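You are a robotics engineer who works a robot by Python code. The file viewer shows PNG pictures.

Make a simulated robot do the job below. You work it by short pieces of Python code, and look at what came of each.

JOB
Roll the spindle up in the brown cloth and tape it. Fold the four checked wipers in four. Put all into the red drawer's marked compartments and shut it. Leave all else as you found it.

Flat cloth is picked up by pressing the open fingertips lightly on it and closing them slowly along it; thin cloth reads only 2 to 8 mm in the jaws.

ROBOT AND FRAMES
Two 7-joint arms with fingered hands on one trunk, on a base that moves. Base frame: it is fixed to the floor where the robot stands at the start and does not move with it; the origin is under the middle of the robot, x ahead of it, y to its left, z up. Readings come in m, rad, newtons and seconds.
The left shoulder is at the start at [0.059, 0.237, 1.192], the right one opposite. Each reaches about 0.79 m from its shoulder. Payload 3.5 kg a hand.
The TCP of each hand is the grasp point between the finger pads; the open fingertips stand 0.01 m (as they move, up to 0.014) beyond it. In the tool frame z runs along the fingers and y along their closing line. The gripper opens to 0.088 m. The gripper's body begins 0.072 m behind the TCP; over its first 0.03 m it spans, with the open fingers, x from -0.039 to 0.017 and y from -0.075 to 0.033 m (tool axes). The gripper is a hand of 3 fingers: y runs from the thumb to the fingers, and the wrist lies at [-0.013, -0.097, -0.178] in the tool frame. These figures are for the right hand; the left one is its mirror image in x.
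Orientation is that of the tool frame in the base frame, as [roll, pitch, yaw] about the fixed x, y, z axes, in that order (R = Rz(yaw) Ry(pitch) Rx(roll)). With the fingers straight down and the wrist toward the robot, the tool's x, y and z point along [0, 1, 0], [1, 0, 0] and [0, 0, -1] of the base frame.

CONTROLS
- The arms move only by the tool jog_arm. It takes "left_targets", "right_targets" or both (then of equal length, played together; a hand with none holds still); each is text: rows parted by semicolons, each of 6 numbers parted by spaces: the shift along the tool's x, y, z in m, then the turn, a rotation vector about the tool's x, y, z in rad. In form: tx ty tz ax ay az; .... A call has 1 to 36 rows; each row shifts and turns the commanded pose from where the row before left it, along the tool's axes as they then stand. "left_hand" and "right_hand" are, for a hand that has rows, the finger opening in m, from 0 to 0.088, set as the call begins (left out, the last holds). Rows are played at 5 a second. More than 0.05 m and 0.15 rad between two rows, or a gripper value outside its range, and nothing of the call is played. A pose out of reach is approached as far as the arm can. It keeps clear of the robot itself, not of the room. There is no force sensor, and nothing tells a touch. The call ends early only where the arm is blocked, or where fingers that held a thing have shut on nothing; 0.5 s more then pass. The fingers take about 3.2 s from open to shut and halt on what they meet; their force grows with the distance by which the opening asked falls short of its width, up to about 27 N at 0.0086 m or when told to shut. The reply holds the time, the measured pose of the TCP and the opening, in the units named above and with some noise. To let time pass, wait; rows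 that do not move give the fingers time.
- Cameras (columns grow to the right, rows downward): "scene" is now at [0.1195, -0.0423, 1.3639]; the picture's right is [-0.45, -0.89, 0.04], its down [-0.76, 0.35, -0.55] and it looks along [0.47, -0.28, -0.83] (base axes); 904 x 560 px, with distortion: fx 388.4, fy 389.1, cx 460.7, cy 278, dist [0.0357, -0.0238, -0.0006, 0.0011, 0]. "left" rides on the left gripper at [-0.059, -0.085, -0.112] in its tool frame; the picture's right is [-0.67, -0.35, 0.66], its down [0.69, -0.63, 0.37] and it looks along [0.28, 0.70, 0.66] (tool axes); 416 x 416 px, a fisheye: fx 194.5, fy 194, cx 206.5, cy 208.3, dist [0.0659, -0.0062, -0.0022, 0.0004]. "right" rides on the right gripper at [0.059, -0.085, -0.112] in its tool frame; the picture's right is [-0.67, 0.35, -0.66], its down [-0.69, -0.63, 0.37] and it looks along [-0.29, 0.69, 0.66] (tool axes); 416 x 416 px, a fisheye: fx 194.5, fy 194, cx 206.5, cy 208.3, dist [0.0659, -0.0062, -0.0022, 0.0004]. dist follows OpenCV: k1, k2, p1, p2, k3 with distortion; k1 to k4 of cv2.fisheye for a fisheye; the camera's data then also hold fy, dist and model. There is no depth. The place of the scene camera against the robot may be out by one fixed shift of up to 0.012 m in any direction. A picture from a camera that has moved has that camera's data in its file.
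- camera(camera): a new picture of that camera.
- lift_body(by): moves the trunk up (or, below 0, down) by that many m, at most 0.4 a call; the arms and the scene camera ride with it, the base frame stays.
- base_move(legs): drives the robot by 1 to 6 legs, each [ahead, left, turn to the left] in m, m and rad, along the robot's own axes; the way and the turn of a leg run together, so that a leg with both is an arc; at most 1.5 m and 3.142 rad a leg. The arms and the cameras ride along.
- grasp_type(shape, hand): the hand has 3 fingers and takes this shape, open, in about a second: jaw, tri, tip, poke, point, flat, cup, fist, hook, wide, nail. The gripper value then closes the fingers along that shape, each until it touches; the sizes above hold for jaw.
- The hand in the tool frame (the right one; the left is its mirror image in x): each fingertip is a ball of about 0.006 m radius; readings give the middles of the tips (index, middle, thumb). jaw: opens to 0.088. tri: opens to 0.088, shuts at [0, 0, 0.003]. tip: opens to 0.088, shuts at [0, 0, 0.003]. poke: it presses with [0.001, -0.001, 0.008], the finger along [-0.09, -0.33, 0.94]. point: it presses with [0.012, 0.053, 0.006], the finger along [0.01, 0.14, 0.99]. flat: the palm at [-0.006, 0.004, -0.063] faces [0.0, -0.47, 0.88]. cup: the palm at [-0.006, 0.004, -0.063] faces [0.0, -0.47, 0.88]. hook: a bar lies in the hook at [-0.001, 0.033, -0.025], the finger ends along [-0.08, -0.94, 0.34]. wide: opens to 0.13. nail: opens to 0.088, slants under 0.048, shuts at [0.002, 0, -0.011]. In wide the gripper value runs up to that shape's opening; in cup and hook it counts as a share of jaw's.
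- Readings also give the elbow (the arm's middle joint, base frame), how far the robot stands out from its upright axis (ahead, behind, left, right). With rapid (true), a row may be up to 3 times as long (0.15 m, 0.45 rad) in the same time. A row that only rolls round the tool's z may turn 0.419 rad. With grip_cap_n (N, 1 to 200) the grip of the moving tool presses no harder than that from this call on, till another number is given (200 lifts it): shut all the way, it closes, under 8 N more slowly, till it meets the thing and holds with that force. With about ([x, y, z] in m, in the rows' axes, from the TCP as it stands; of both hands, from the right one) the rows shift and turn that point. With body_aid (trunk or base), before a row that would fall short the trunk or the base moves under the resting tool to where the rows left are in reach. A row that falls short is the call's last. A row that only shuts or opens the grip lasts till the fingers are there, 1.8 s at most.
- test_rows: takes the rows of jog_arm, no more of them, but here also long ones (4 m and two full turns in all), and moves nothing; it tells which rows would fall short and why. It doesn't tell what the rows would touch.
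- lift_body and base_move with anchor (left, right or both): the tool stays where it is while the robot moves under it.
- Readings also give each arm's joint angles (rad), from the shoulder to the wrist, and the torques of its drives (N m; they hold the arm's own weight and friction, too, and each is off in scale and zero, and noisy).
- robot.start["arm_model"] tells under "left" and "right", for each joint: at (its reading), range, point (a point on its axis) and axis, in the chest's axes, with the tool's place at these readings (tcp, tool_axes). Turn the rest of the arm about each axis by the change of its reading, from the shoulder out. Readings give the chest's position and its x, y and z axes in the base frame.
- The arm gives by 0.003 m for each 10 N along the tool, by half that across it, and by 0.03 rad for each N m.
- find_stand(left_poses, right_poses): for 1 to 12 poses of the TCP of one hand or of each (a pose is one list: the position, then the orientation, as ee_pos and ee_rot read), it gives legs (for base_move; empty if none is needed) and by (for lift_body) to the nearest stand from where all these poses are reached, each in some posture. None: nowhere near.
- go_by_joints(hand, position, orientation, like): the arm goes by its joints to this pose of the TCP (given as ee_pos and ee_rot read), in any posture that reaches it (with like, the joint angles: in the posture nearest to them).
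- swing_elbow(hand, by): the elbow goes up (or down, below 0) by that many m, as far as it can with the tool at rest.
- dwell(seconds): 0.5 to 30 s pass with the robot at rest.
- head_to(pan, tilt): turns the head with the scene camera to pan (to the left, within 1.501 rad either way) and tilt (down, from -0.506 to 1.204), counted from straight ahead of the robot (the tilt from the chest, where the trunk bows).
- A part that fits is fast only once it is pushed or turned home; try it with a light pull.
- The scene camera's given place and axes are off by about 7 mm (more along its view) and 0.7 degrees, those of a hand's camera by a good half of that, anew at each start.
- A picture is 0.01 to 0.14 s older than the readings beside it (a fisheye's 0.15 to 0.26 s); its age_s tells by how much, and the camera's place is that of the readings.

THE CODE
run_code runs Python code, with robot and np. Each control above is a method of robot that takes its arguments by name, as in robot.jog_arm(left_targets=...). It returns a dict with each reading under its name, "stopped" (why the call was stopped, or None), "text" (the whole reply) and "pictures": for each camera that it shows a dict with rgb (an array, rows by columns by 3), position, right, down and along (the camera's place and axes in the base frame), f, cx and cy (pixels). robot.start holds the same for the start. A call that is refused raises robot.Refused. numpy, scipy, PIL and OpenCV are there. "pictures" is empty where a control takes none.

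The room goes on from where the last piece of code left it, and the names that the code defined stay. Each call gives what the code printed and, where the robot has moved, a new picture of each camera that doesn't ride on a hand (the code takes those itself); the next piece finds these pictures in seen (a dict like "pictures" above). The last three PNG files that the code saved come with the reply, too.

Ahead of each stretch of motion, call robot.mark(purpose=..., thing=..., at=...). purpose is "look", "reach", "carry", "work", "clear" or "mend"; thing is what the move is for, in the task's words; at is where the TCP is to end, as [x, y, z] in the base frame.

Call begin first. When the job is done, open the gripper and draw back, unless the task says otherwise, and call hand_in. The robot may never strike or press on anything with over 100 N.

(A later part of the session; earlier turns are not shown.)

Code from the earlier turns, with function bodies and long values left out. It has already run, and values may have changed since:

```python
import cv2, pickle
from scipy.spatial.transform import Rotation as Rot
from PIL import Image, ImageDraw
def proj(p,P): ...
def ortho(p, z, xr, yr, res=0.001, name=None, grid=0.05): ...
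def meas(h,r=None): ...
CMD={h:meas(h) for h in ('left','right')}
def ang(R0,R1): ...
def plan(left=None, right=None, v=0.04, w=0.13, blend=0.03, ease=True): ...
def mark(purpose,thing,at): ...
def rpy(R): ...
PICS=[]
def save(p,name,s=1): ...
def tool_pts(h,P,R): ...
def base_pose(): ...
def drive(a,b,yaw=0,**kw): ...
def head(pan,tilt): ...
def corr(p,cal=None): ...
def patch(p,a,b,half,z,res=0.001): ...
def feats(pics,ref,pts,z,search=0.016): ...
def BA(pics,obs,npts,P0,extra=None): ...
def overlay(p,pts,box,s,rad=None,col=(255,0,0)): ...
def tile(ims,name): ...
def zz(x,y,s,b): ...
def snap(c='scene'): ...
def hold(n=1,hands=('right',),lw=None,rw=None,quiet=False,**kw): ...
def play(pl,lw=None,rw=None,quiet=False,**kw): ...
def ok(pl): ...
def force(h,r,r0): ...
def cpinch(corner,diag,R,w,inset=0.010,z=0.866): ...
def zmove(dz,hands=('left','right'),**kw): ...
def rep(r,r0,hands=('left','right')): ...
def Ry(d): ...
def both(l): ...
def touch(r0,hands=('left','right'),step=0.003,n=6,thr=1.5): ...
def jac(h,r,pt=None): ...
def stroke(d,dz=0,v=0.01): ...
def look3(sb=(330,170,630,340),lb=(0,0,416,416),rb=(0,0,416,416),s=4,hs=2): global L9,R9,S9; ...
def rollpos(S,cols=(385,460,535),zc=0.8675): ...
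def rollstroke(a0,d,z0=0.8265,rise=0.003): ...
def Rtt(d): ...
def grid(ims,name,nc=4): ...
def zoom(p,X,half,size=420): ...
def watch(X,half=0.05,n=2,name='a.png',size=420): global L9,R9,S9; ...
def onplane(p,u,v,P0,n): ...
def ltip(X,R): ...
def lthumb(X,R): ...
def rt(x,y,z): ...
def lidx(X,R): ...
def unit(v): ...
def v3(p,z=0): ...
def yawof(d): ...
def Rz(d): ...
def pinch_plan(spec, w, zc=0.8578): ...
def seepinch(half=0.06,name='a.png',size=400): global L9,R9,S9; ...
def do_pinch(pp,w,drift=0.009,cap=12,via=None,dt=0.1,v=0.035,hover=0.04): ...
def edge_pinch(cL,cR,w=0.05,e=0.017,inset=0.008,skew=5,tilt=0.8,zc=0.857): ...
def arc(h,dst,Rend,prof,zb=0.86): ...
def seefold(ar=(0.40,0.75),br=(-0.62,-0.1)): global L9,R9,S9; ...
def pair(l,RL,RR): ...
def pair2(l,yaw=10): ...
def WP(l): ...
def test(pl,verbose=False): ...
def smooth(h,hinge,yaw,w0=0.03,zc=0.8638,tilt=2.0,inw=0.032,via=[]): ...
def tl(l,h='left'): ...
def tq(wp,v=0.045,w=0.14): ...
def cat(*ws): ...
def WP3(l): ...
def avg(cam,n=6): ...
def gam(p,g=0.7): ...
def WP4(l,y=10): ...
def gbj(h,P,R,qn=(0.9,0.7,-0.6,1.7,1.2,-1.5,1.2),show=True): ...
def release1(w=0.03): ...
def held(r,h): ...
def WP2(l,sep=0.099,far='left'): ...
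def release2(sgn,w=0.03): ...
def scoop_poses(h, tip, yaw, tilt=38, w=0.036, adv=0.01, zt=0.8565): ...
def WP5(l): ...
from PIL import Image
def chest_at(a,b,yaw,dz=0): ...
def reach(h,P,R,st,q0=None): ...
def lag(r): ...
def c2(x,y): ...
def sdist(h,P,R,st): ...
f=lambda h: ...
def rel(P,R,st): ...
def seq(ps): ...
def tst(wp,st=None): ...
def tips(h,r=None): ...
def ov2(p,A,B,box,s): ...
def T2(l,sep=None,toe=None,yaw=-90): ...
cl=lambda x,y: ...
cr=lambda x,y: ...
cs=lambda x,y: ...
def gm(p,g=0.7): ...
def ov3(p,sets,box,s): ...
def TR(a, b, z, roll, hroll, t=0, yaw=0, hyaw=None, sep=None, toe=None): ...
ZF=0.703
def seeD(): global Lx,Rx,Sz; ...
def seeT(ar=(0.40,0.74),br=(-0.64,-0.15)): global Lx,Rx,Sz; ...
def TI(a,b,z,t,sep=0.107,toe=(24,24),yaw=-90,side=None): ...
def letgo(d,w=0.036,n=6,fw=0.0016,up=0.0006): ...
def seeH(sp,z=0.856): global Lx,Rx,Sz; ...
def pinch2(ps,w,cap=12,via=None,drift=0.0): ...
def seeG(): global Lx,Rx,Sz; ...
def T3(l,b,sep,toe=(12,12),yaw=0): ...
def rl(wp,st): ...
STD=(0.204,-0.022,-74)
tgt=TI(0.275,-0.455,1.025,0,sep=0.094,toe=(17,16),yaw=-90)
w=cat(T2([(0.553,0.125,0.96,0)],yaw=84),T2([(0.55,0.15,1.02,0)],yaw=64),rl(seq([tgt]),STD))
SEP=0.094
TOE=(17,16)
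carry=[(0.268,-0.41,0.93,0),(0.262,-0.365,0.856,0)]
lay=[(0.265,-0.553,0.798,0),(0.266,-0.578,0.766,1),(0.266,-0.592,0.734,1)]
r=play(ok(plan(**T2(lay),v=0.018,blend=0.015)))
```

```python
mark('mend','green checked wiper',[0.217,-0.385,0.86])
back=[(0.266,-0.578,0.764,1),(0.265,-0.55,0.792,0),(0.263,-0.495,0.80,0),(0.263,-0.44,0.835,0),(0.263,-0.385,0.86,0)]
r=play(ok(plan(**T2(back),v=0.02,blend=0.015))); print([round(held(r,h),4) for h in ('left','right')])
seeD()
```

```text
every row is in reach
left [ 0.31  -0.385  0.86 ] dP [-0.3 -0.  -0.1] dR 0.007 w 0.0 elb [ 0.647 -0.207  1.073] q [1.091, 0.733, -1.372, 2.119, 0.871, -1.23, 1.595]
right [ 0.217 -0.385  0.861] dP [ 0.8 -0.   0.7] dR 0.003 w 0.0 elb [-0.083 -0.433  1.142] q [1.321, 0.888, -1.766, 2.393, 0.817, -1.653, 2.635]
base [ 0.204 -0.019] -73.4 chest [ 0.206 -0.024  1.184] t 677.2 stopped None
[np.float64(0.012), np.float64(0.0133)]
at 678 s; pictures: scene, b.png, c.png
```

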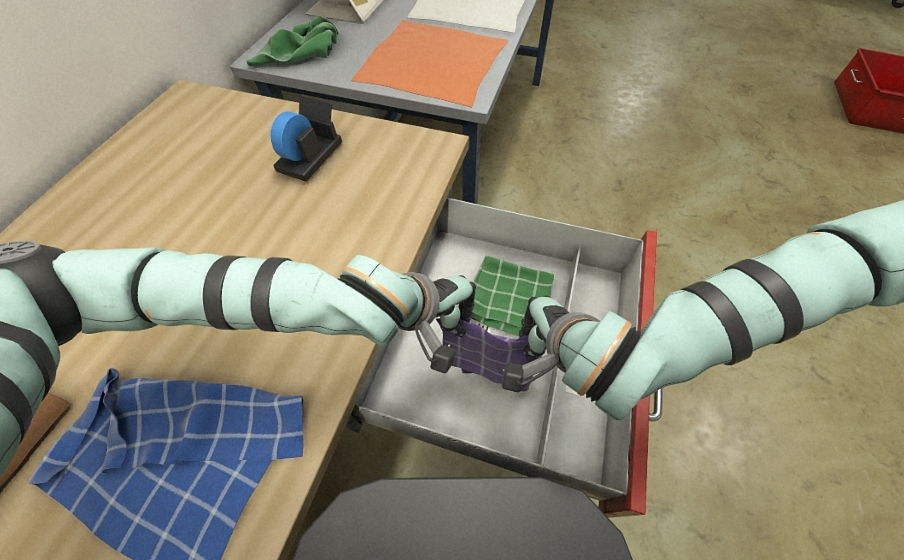

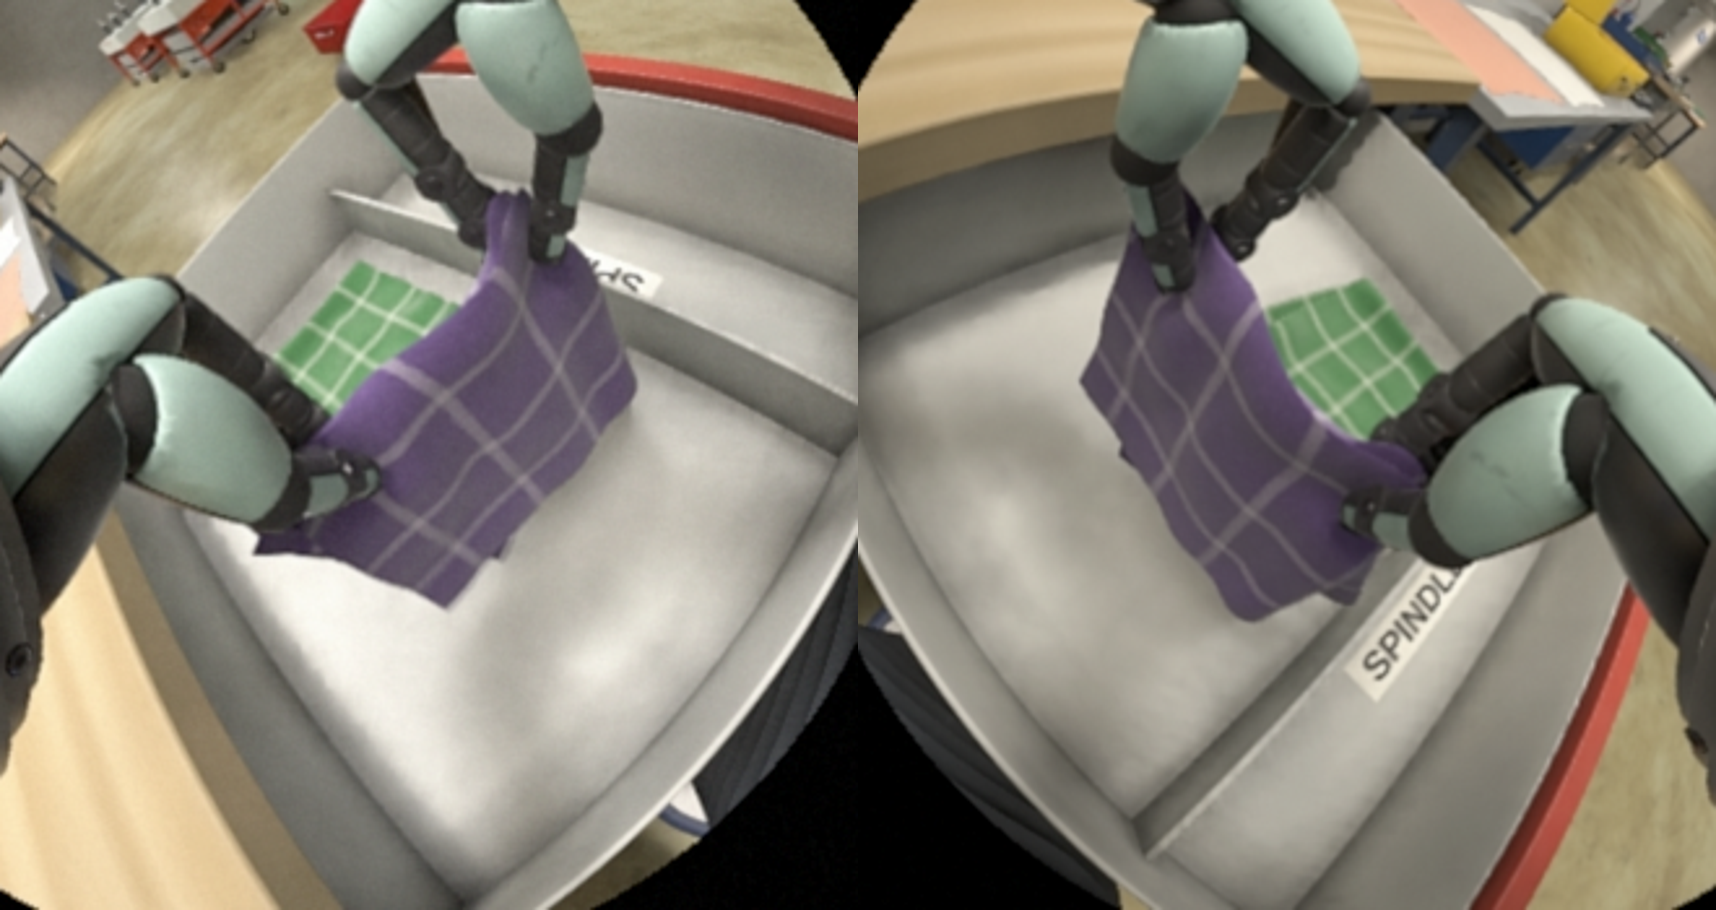

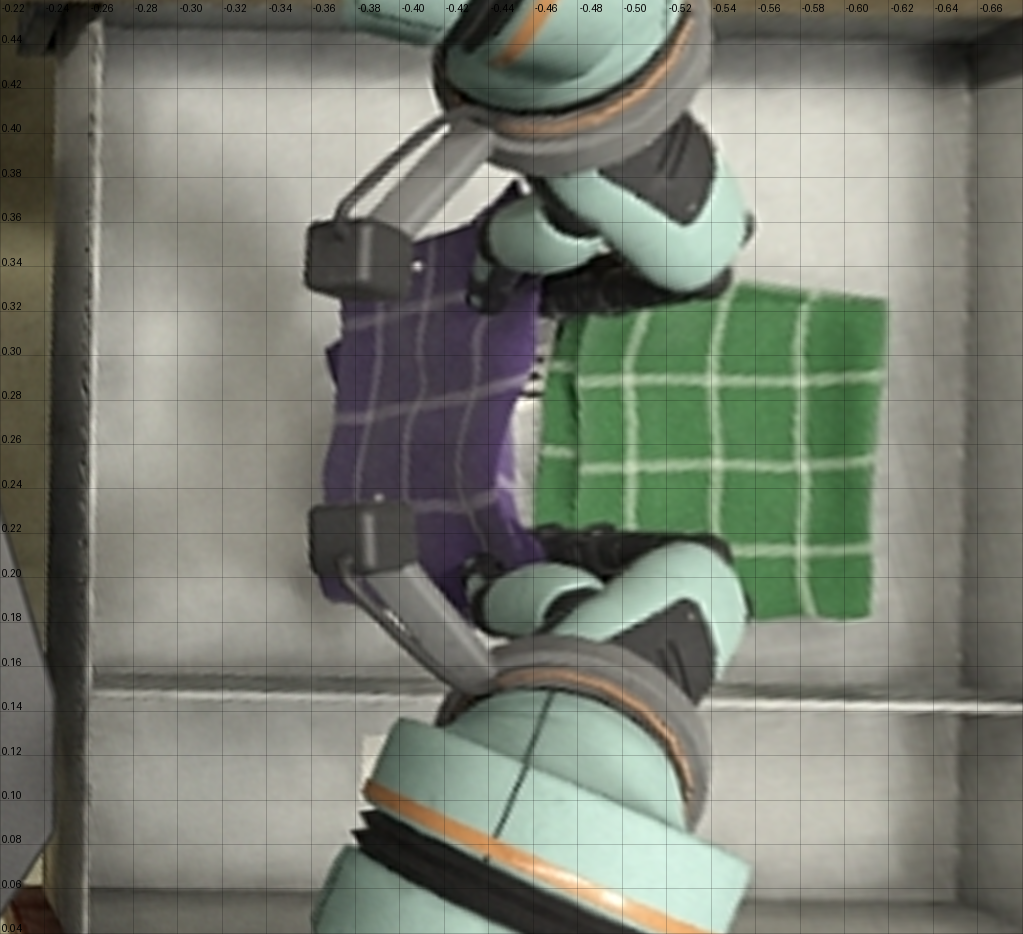

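```python
mark('look','green checked wiper',[0.255,-0.37,0.86])
r=play(ok(plan(**T2([(0.305,-0.368,0.862,0)]),v=0.022)),quiet=True)
Sz=avg('scene',4); ortho(Sz,ZF+0.008,(0.12,0.40),(-0.66,-0.38),0.0003,'c.png',0.02);
```

```text
every row is in reach
at 680 s; pictures: scene, c.png
```

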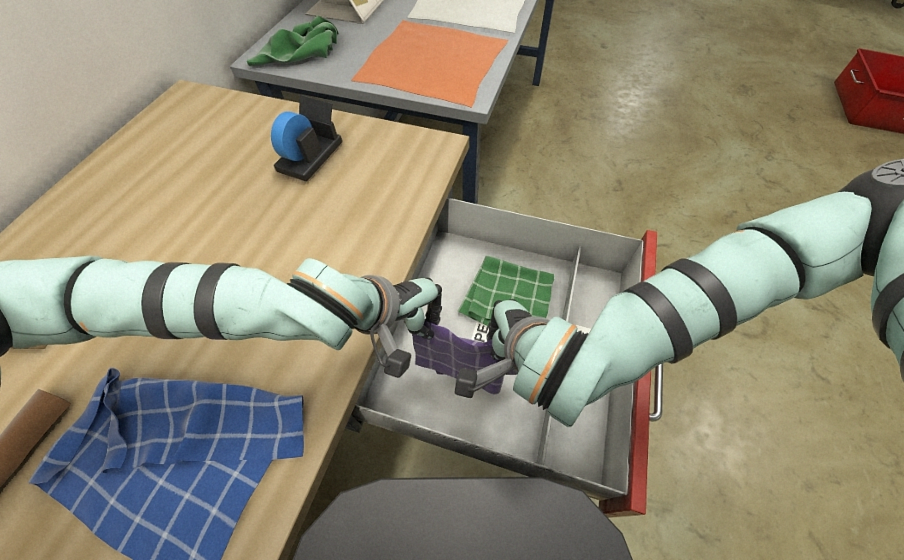

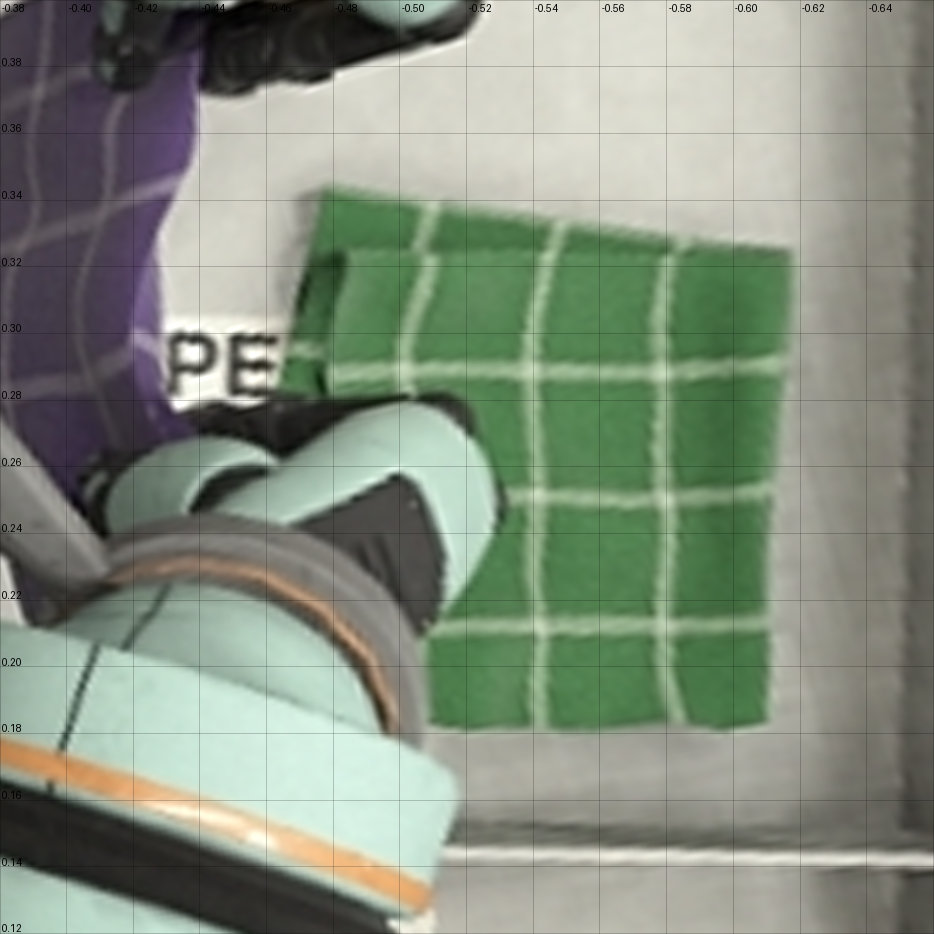

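```python
Rx=avg('right',2); Lx=avg('left',2); tile([zoom(gm(p),np.array([0.2,-0.49,0.71]),0.12,600) for p in (Lx,Rx)],'a.png')
mark('carry','purple checked wiper',[0.22,-0.594,0.733])
lay=[(0.272,-0.478,0.864,0),(0.268,-0.487,0.836,0),(0.268,-0.515,0.826,0),(0.268,-0.545,0.808,0),(0.268,-0.57,0.783,0),(0.268,-0.586,0.757,1),(0.268,-0.594,0.733,1)]
r=play(ok(plan(**T2(lay),v=[0.03,0.016,0.016,0.016,0.016,0.016,0.016],blend=0.008))); print([round(held(r,h),4) for h in ('left','right')])
seeD()
```

```text
every row is in reach
left [ 0.314 -0.595  0.733] dP [-0.7 -1.3 -0.1] dR 0.002 w 0.0 elb [ 0.472 -0.269  1.038] q [1.171, 0.103, -1.344, 0.588, 1.461, -0.52, 0.295]
right [ 0.222 -0.592  0.733] dP [0.9 1.6 0.4] dR 0.008 w 0.0 elb [-0.051 -0.427  1.094] q [1.213, 0.724, -1.765, 1.401, 0.583, -0.705, 2.028]
base [ 0.204 -0.019] -73.4 chest [ 0.206 -0.025  1.185] t 683.7 stopped None
[np.float64(0.0116), np.float64(0.0133)]
at 684 s; pictures: scene, a.png, b.png, c.png
```

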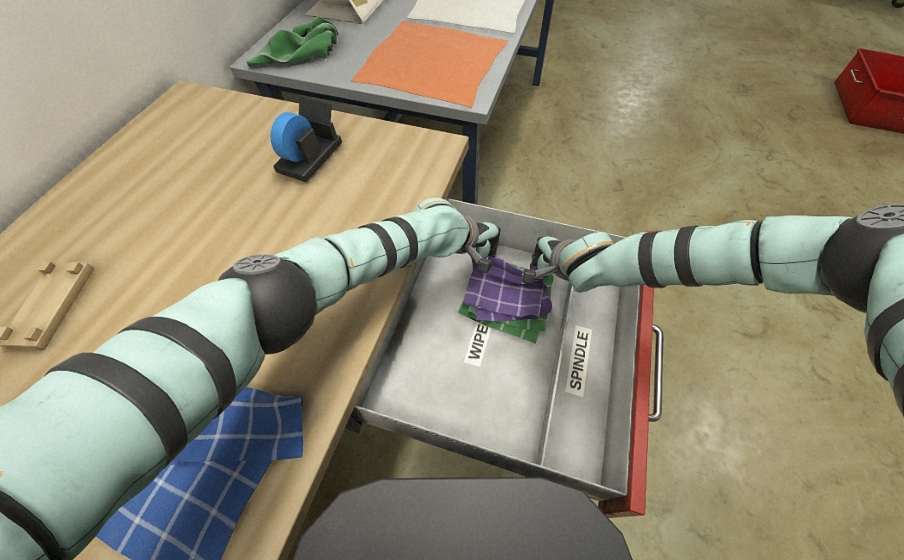

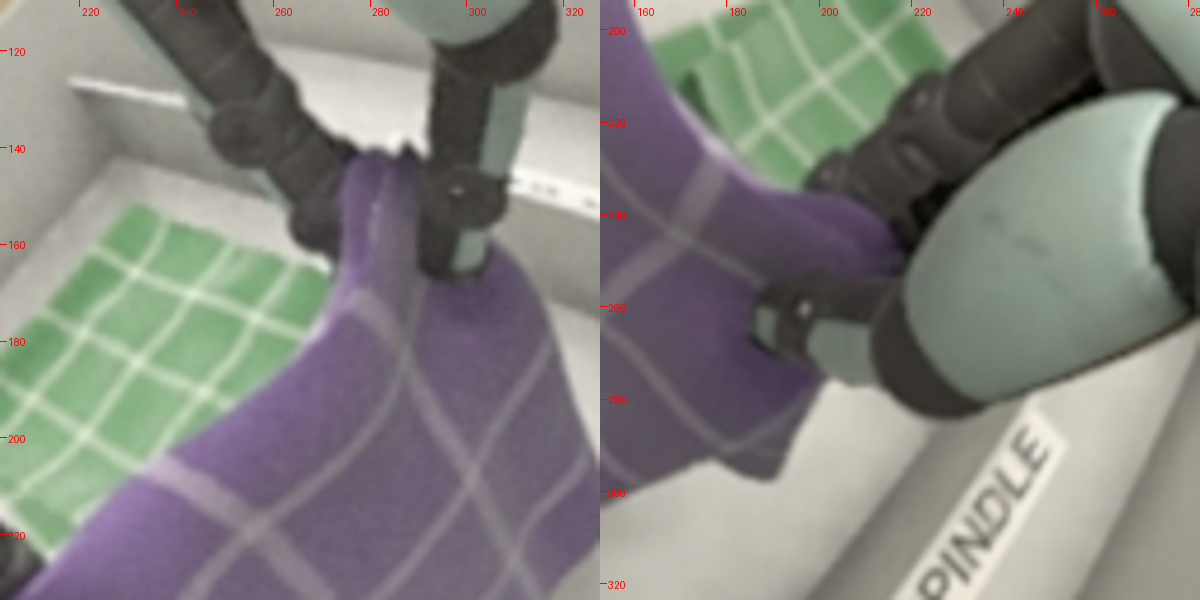

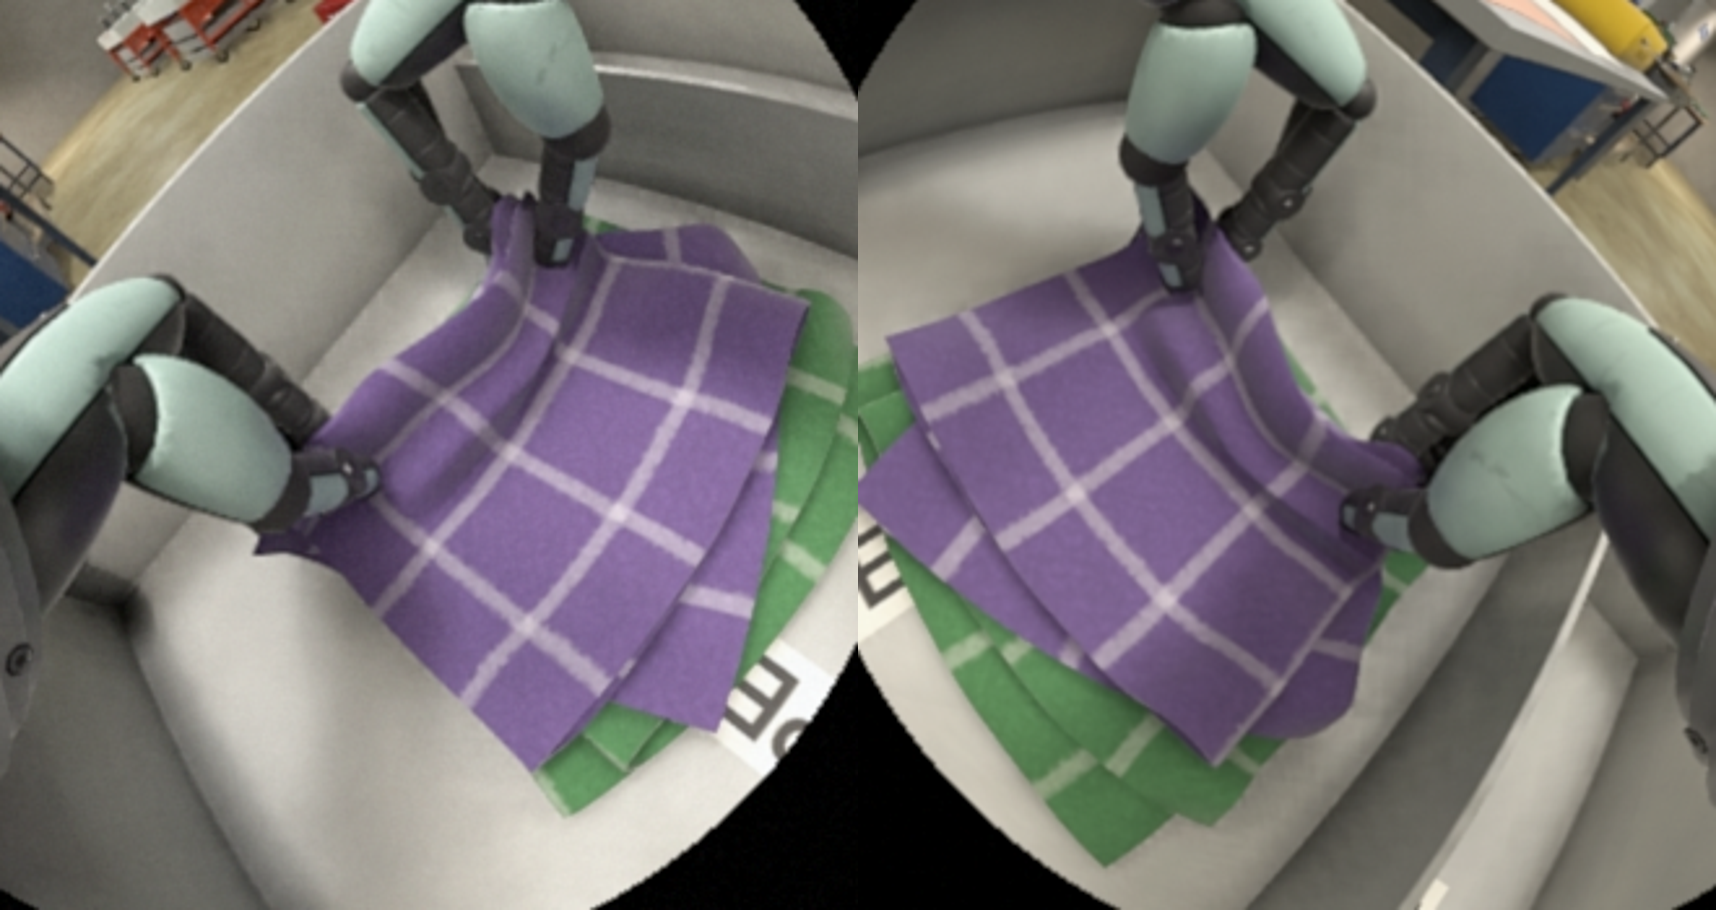

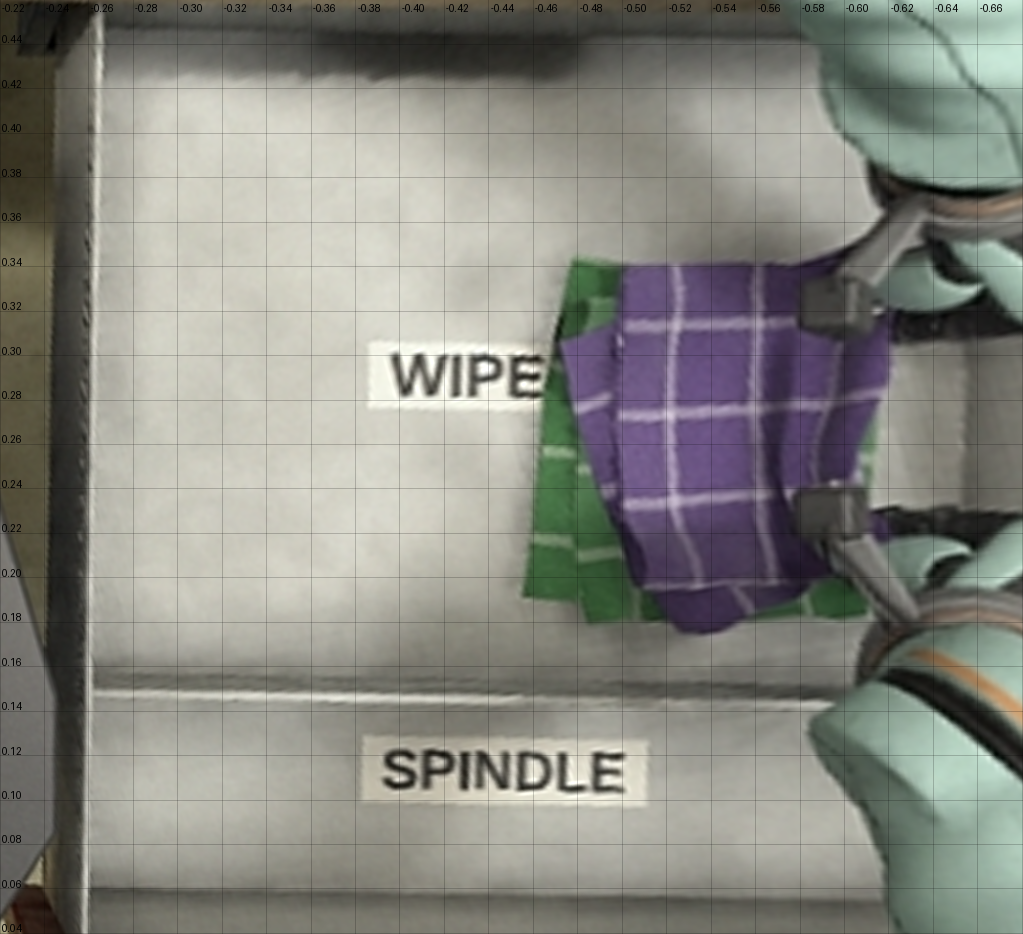

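```python
p1=TI(0.268,-0.605,0.742,11,sep=SEP,toe=TOE); p1['right']=(p1['right'][0]+[0,-0.005,0.002],p1['right'][1]); p1['left']=(p1['left'][0]+[0,0.003,-0.003],p1['left'][1])
p2={h:(np.r_[p1[h][0][:2],0.733],p1[h][1]) for h in p1}
r=play(ok(plan(**seq([p1,p2]),v=0.008,w=0.07,blend=0.003)))
seeD()
```

```text
every row is in reach
left [ 0.315 -0.603  0.733] dP [-0.4 -1.3  0. ] dR 0.006 w 0.0 elb [ 0.492 -0.263  1.031] q [1.145, 0.166, -1.436, 0.728, 0.981, -0.319, 0.681]
right [ 0.222 -0.608  0.734] dP [1.2 1.6 0.6] dR 0.007 w 0.0 elb [-0.058 -0.417  1.07 ] q [1.115, 0.712, -1.669, 1.4, 0.321, -0.831, 2.152]
base [ 0.204 -0.019] -73.4 chest [ 0.205 -0.025  1.184] t 685.1 stopped None
at 685 s; pictures: scene, b.png, c.png
```

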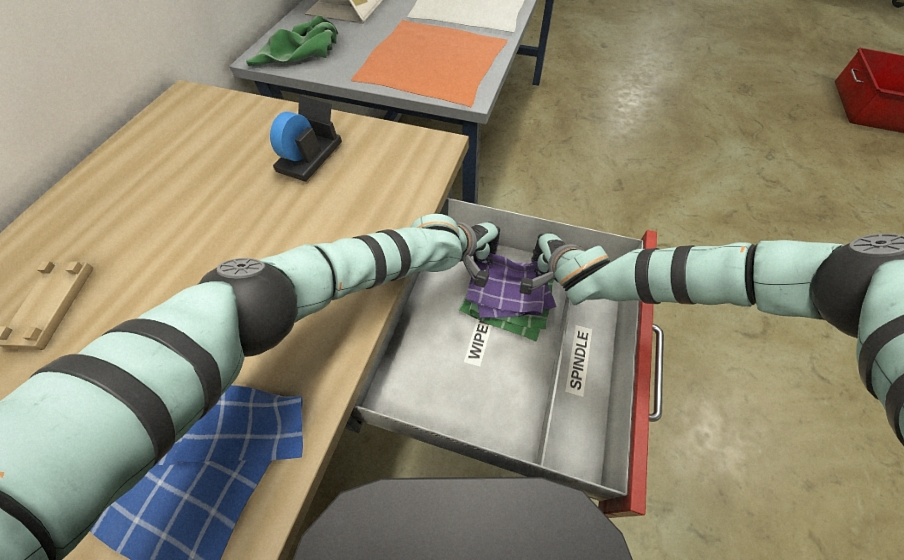

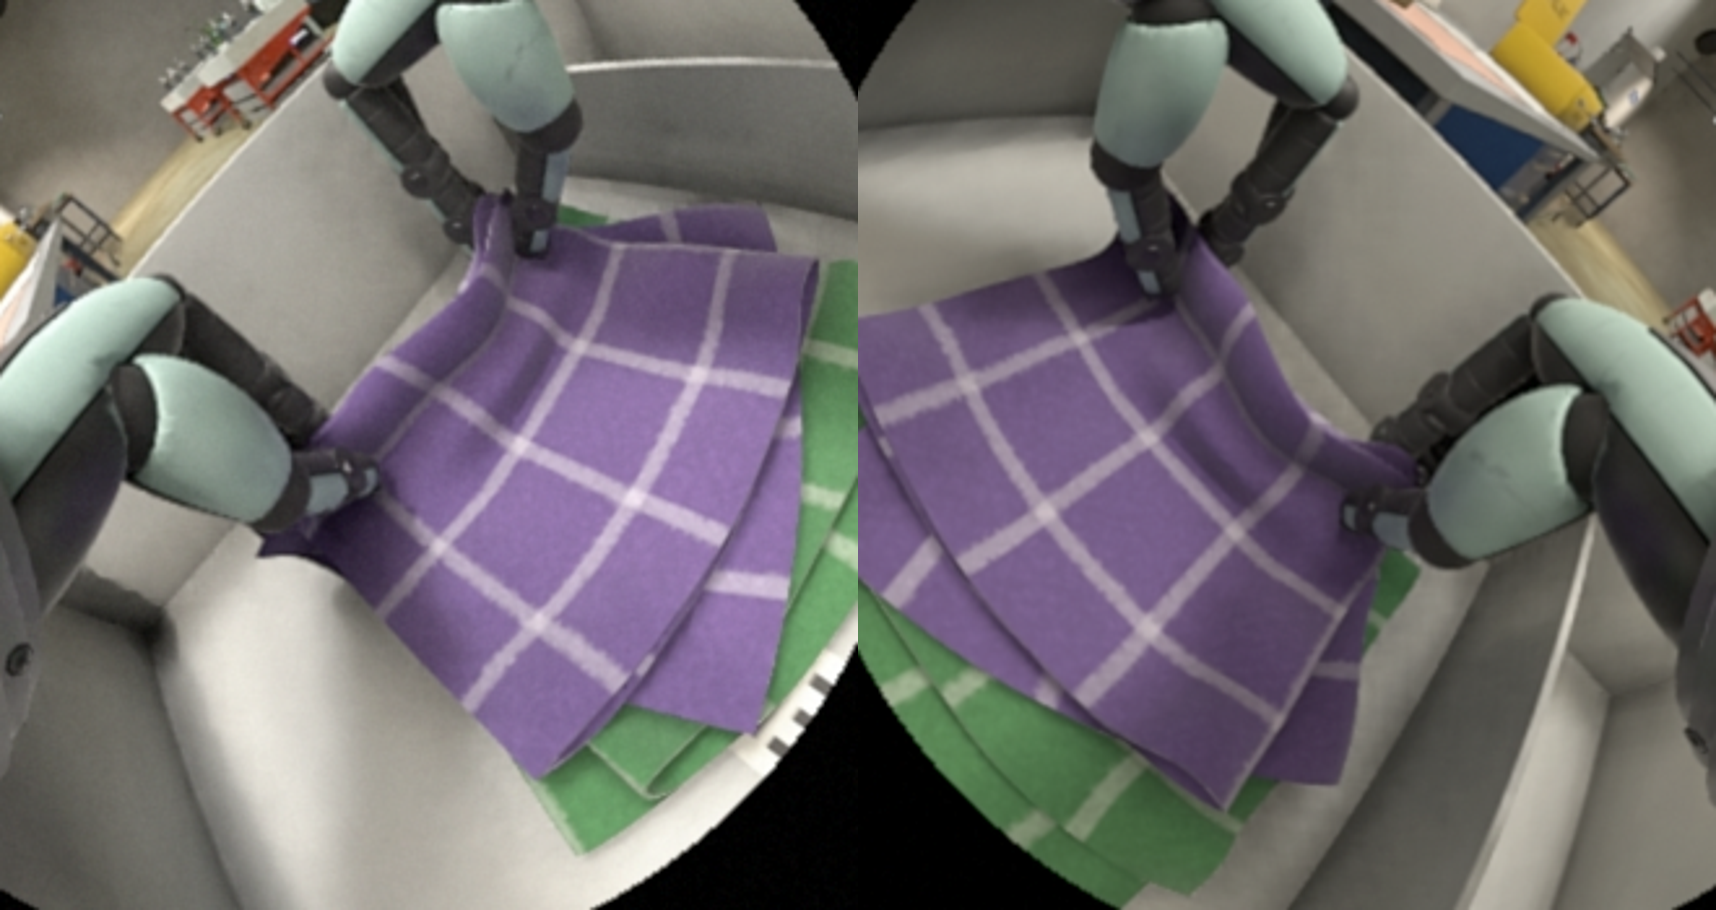

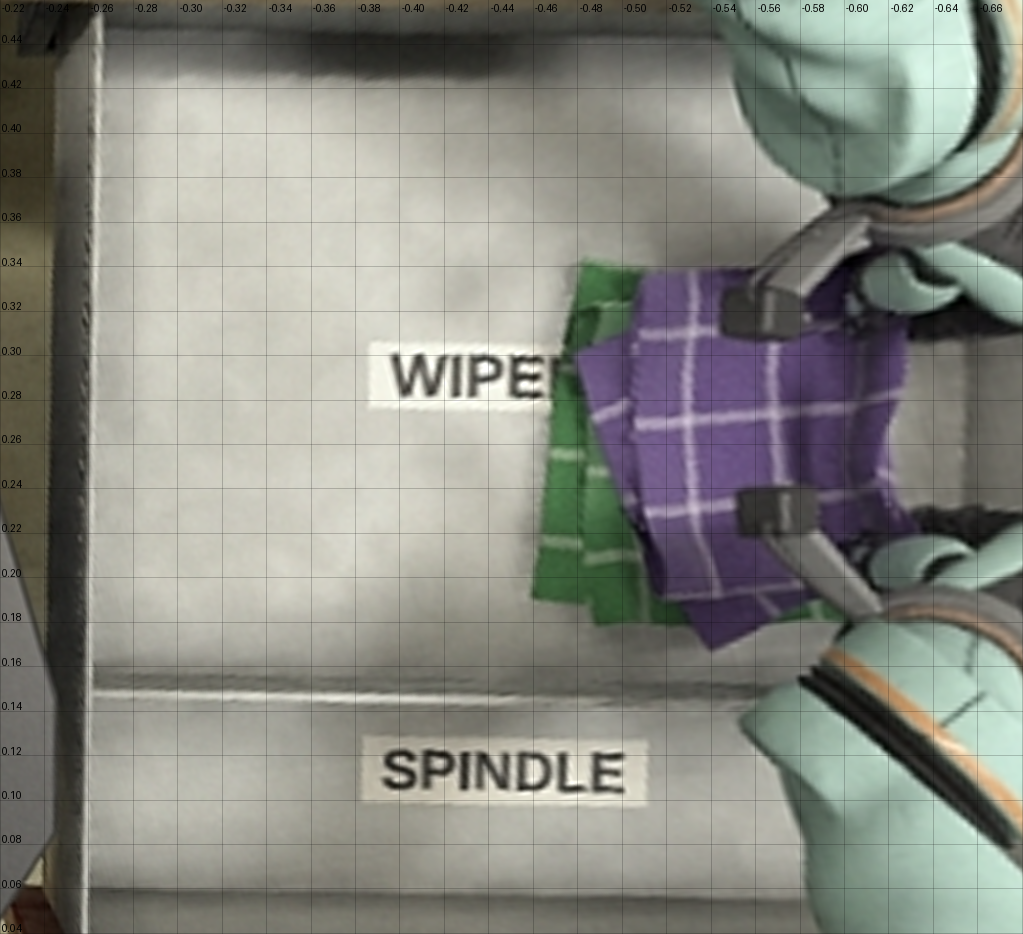

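```python
mark('clear','purple checked wiper',[0.222,-0.60,0.80])
C={h:CMD[h] for h in ('left','right')}
RX=lambda t:Rot.from_euler('x',-t,degrees=True).as_matrix()
pl={h:[(C[h][0]+[0,0.0002*i,0.0004*i],RX(0.4*i)@C[h][1]) for i in range(1,8)] for h in C}
play(ok(pl),lw=0.044,rw=0.044,quiet=True)
r=play(ok(plan(**{h:[(C[h][0]+[0,-0.002,0.022],RX(8)@C[h][1]),(C[h][0]+[0,-0.004,0.062],RX(8)@C[h][1])] for h in C},v=0.014,w=0.08,blend=0.005)))
seeD()
```

```text
every row is in reach
every row is in reach
left [ 0.314 -0.606  0.795] dP [-0.8 -0.1  0.4] dR 0.004 w 0.0428 elb [ 0.536 -0.24   1.014] q [1.021, 0.297, -1.14, 1.1, 0.56, -0.534, 0.892]
right [ 0.221 -0.613  0.795] dP [-0.1  0.9 -0.1] dR 0.006 w 0.0426 elb [-0.083 -0.419  1.09 ] q [1.138, 0.819, -1.604, 1.616, 0.288, -1.033, 2.187]
base [ 0.204 -0.019] -73.4 chest [ 0.206 -0.025  1.184] t 689.7 stopped None
at 690 s; pictures: scene, b.png, c.png
```

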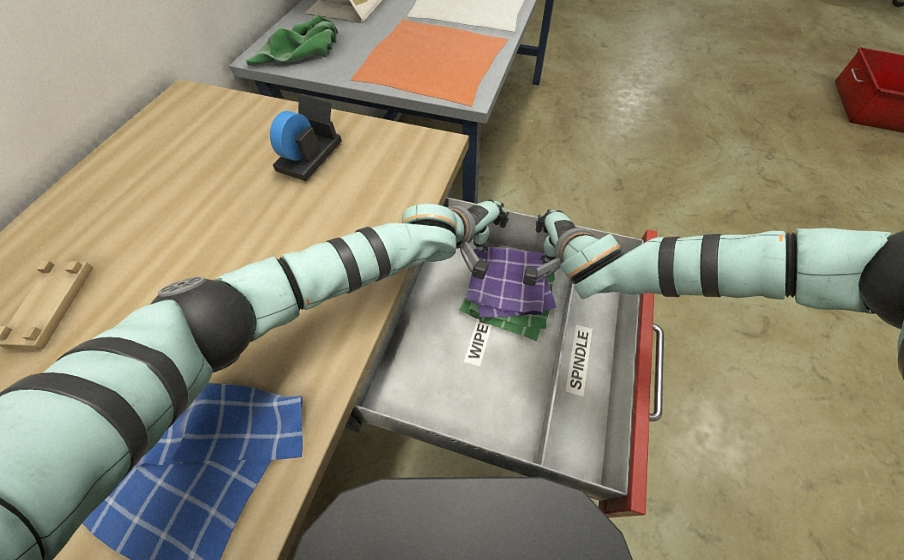

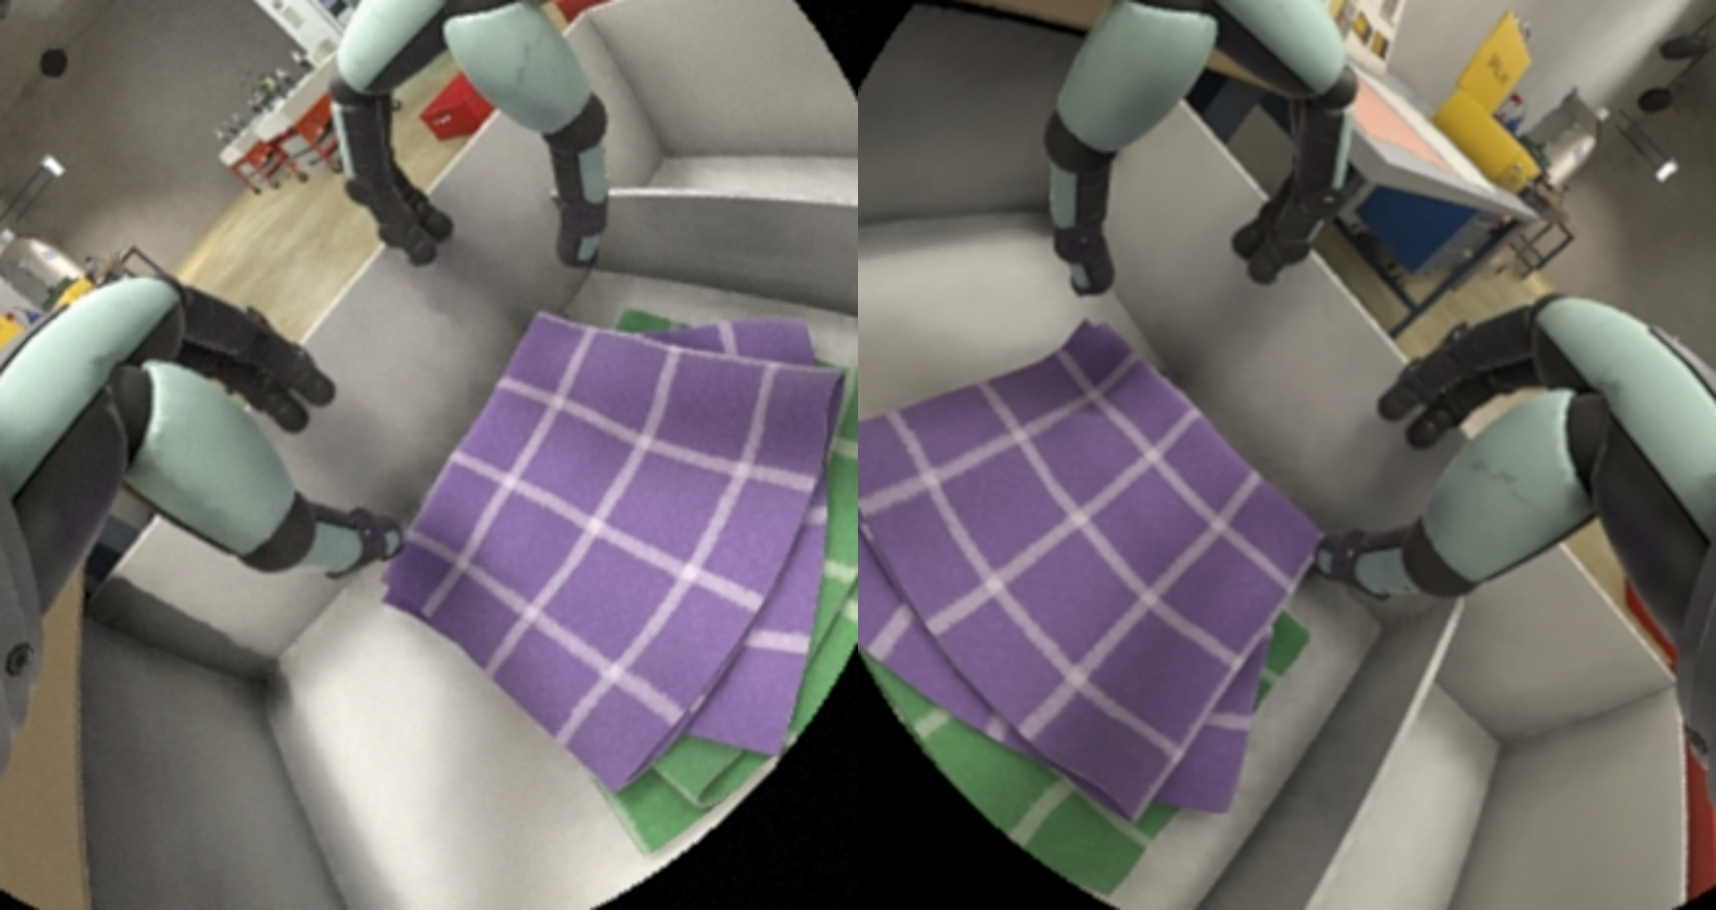

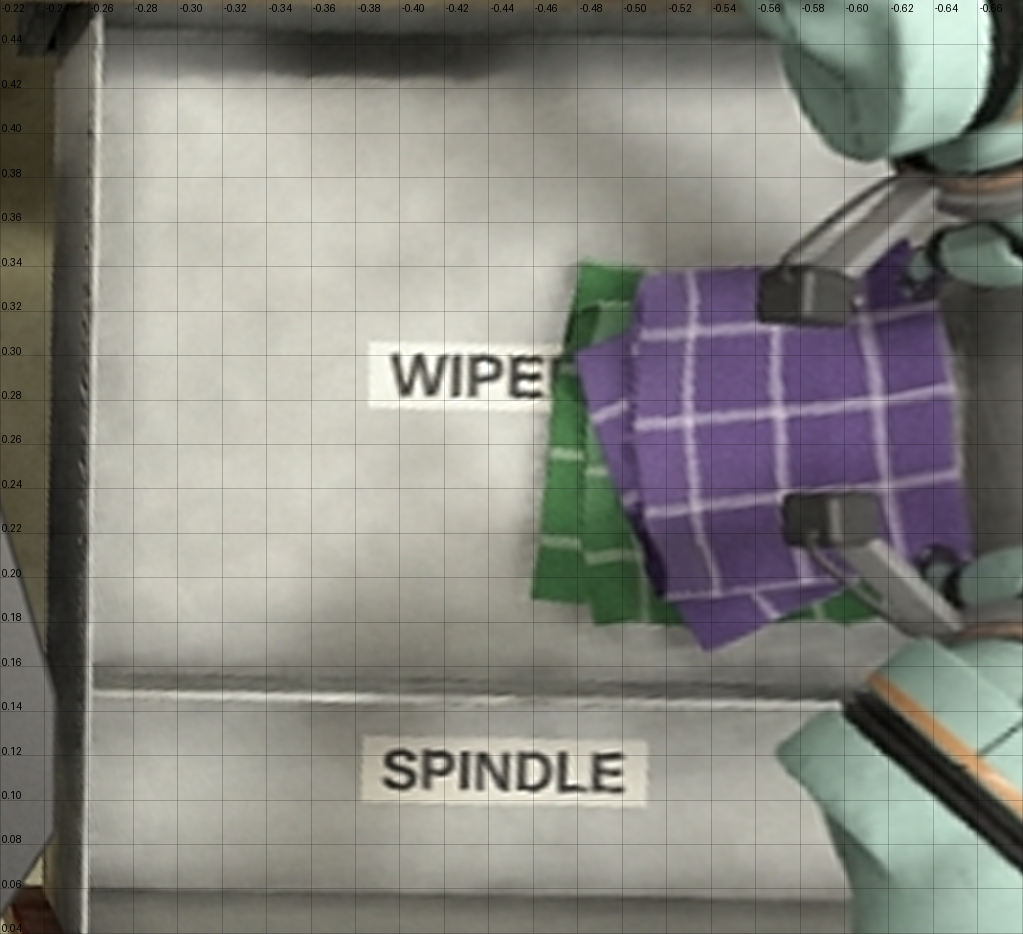

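```python
def handview(p,h,x0,name=None,res=0.00025):
    P,R=meas(h,p['state']); ys=np.arange(-0.11,0.09,res); zs=np.arange(-0.15,0.02,res)
    Y,Z=np.meshgrid(ys,zs); X=P+np.stack([np.full(Y.size,x0),Y.ravel(),Z.ravel()],1)@R.T
    uv=proj(p,X).reshape(Y.shape+(2,)).astype(np.float32); I=Image.fromarray(cv2.remap(gm(p)['rgb'],uv[...,0],uv[...,1],cv2.INTER_CUBIC)); d=ImageDraw.Draw(I,'RGBA')
    for y in np.arange(-0.10,0.09,0.01): c=(y+0.11)/res; d.line([(c,0),(c,I.height)],fill=(255,0,0,70)); d.text((c+1,1),'%d'%round(y*100),fill=(255,0,0,255))
    for z in np.arange(-0.14,0.02,0.01): c=(z+0.15)/res; d.line([(0,c),(I.width,c)],fill=(255,0,0,70)); d.text((1,c),'%d'%round(z*100),fill=(255,0,0,255))
    print(h,'w',p['state'][h+'_width'],'cam in tool',(R.T@(p['position']-P)).round(3))
    return I
cand=[]
for i,p in enumerate(PICS):
    st=p['state']
    for h in ('left','right'):
        if p['cam']==h or h+'_ee_pos' not in st: continue
        P,R=meas(h,st); c=R.T@(p['position']-P-R[:,2]*-0.04); w=st[h+'_width']
        u,v=proj(p,P-R[:,2]*0.04)[0]
        inside=(20<u<880 and 20<v<540) if p['cam']=='scene' else np.hypot(u-206,v-208)<170
        if 0.03<w<0.052 and inside and abs(c[0])/np.linalg.norm(c)>0.9: cand.append((round(abs(c[0])/np.linalg.norm(c),3),i,p['cam'],h,w,round(np.linalg.norm(c),2)))
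print(sorted(cand)[::-1][:25])
```

```text
[(np.float64(0.941), 328, 'left', 'right', 0.0428, np.float64(0.31)), (np.float64(0.94), 307, 'right', 'left', 0.0487, np.float64(0.31))]
at 690 s; pictures: none, as the robot has not moved
```

```python
A=handview(corr(PICS[328]),'right',0.004)
B=handview(corr(PICS[307]),'left',-0.004)
tile([A,B],'a.png')
c2=[]
for i,p in enumerate(PICS):
    st=p['state']
    for h in ('left','right'):
        if p['cam']==h or p['cam']=='scene' or h+'_ee_pos' not in st: continue
        P,R=meas(h,st); c=R.T@(p['position']-P+R[:,2]*0.04); w=st[h+'_width']
        u,v=proj(p,P-R[:,2]*0.04)[0]
        if 0.03<w<0.04 and np.hypot(u-206,v-208)<170: c2.append((round(abs(c[0])/np.linalg.norm(c),3),i,p['cam'],h,w,round(np.linalg.norm(c),2)))
c2=sorted(c2)[::-1]; print(c2[:6])
tile([handview(corr(PICS[c[1]]),c[3],0.0) for c in (c2[0],c2[3])],'b.png')
```

```text
right w 0.0428 cam in tool [ 0.3    0.063 -0.13 ]
left w 0.0487 cam in tool [-0.294  0.061 -0.129]
[(np.float64(0.866), 362, 'left', 'right', 0.0308, np.float64(0.12)), (np.float64(0.858), 554, 'left', 'right', 0.0356, np.float64(0.16)), (np.float64(0.858), 553, 'left', 'right', 0.0356, np.float64(0.16)), (np.float64(0.853), 556, 'right', 'left', 0.0358, np.float64(0.16)), (np.float64(0.853), 555, 'right', 'left', 0.0358, np.float64(0.16)), (np.float64(0.826), 221, 'right', 'left', 0.0302, np.float64(0.4))]
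right w 0.0308 cam in tool [ 0.11  -0.051 -0.083]
left w 0.0358 cam in tool [-0.138 -0.064 -0.104]
at 690 s; pictures: a.png, b.png
```

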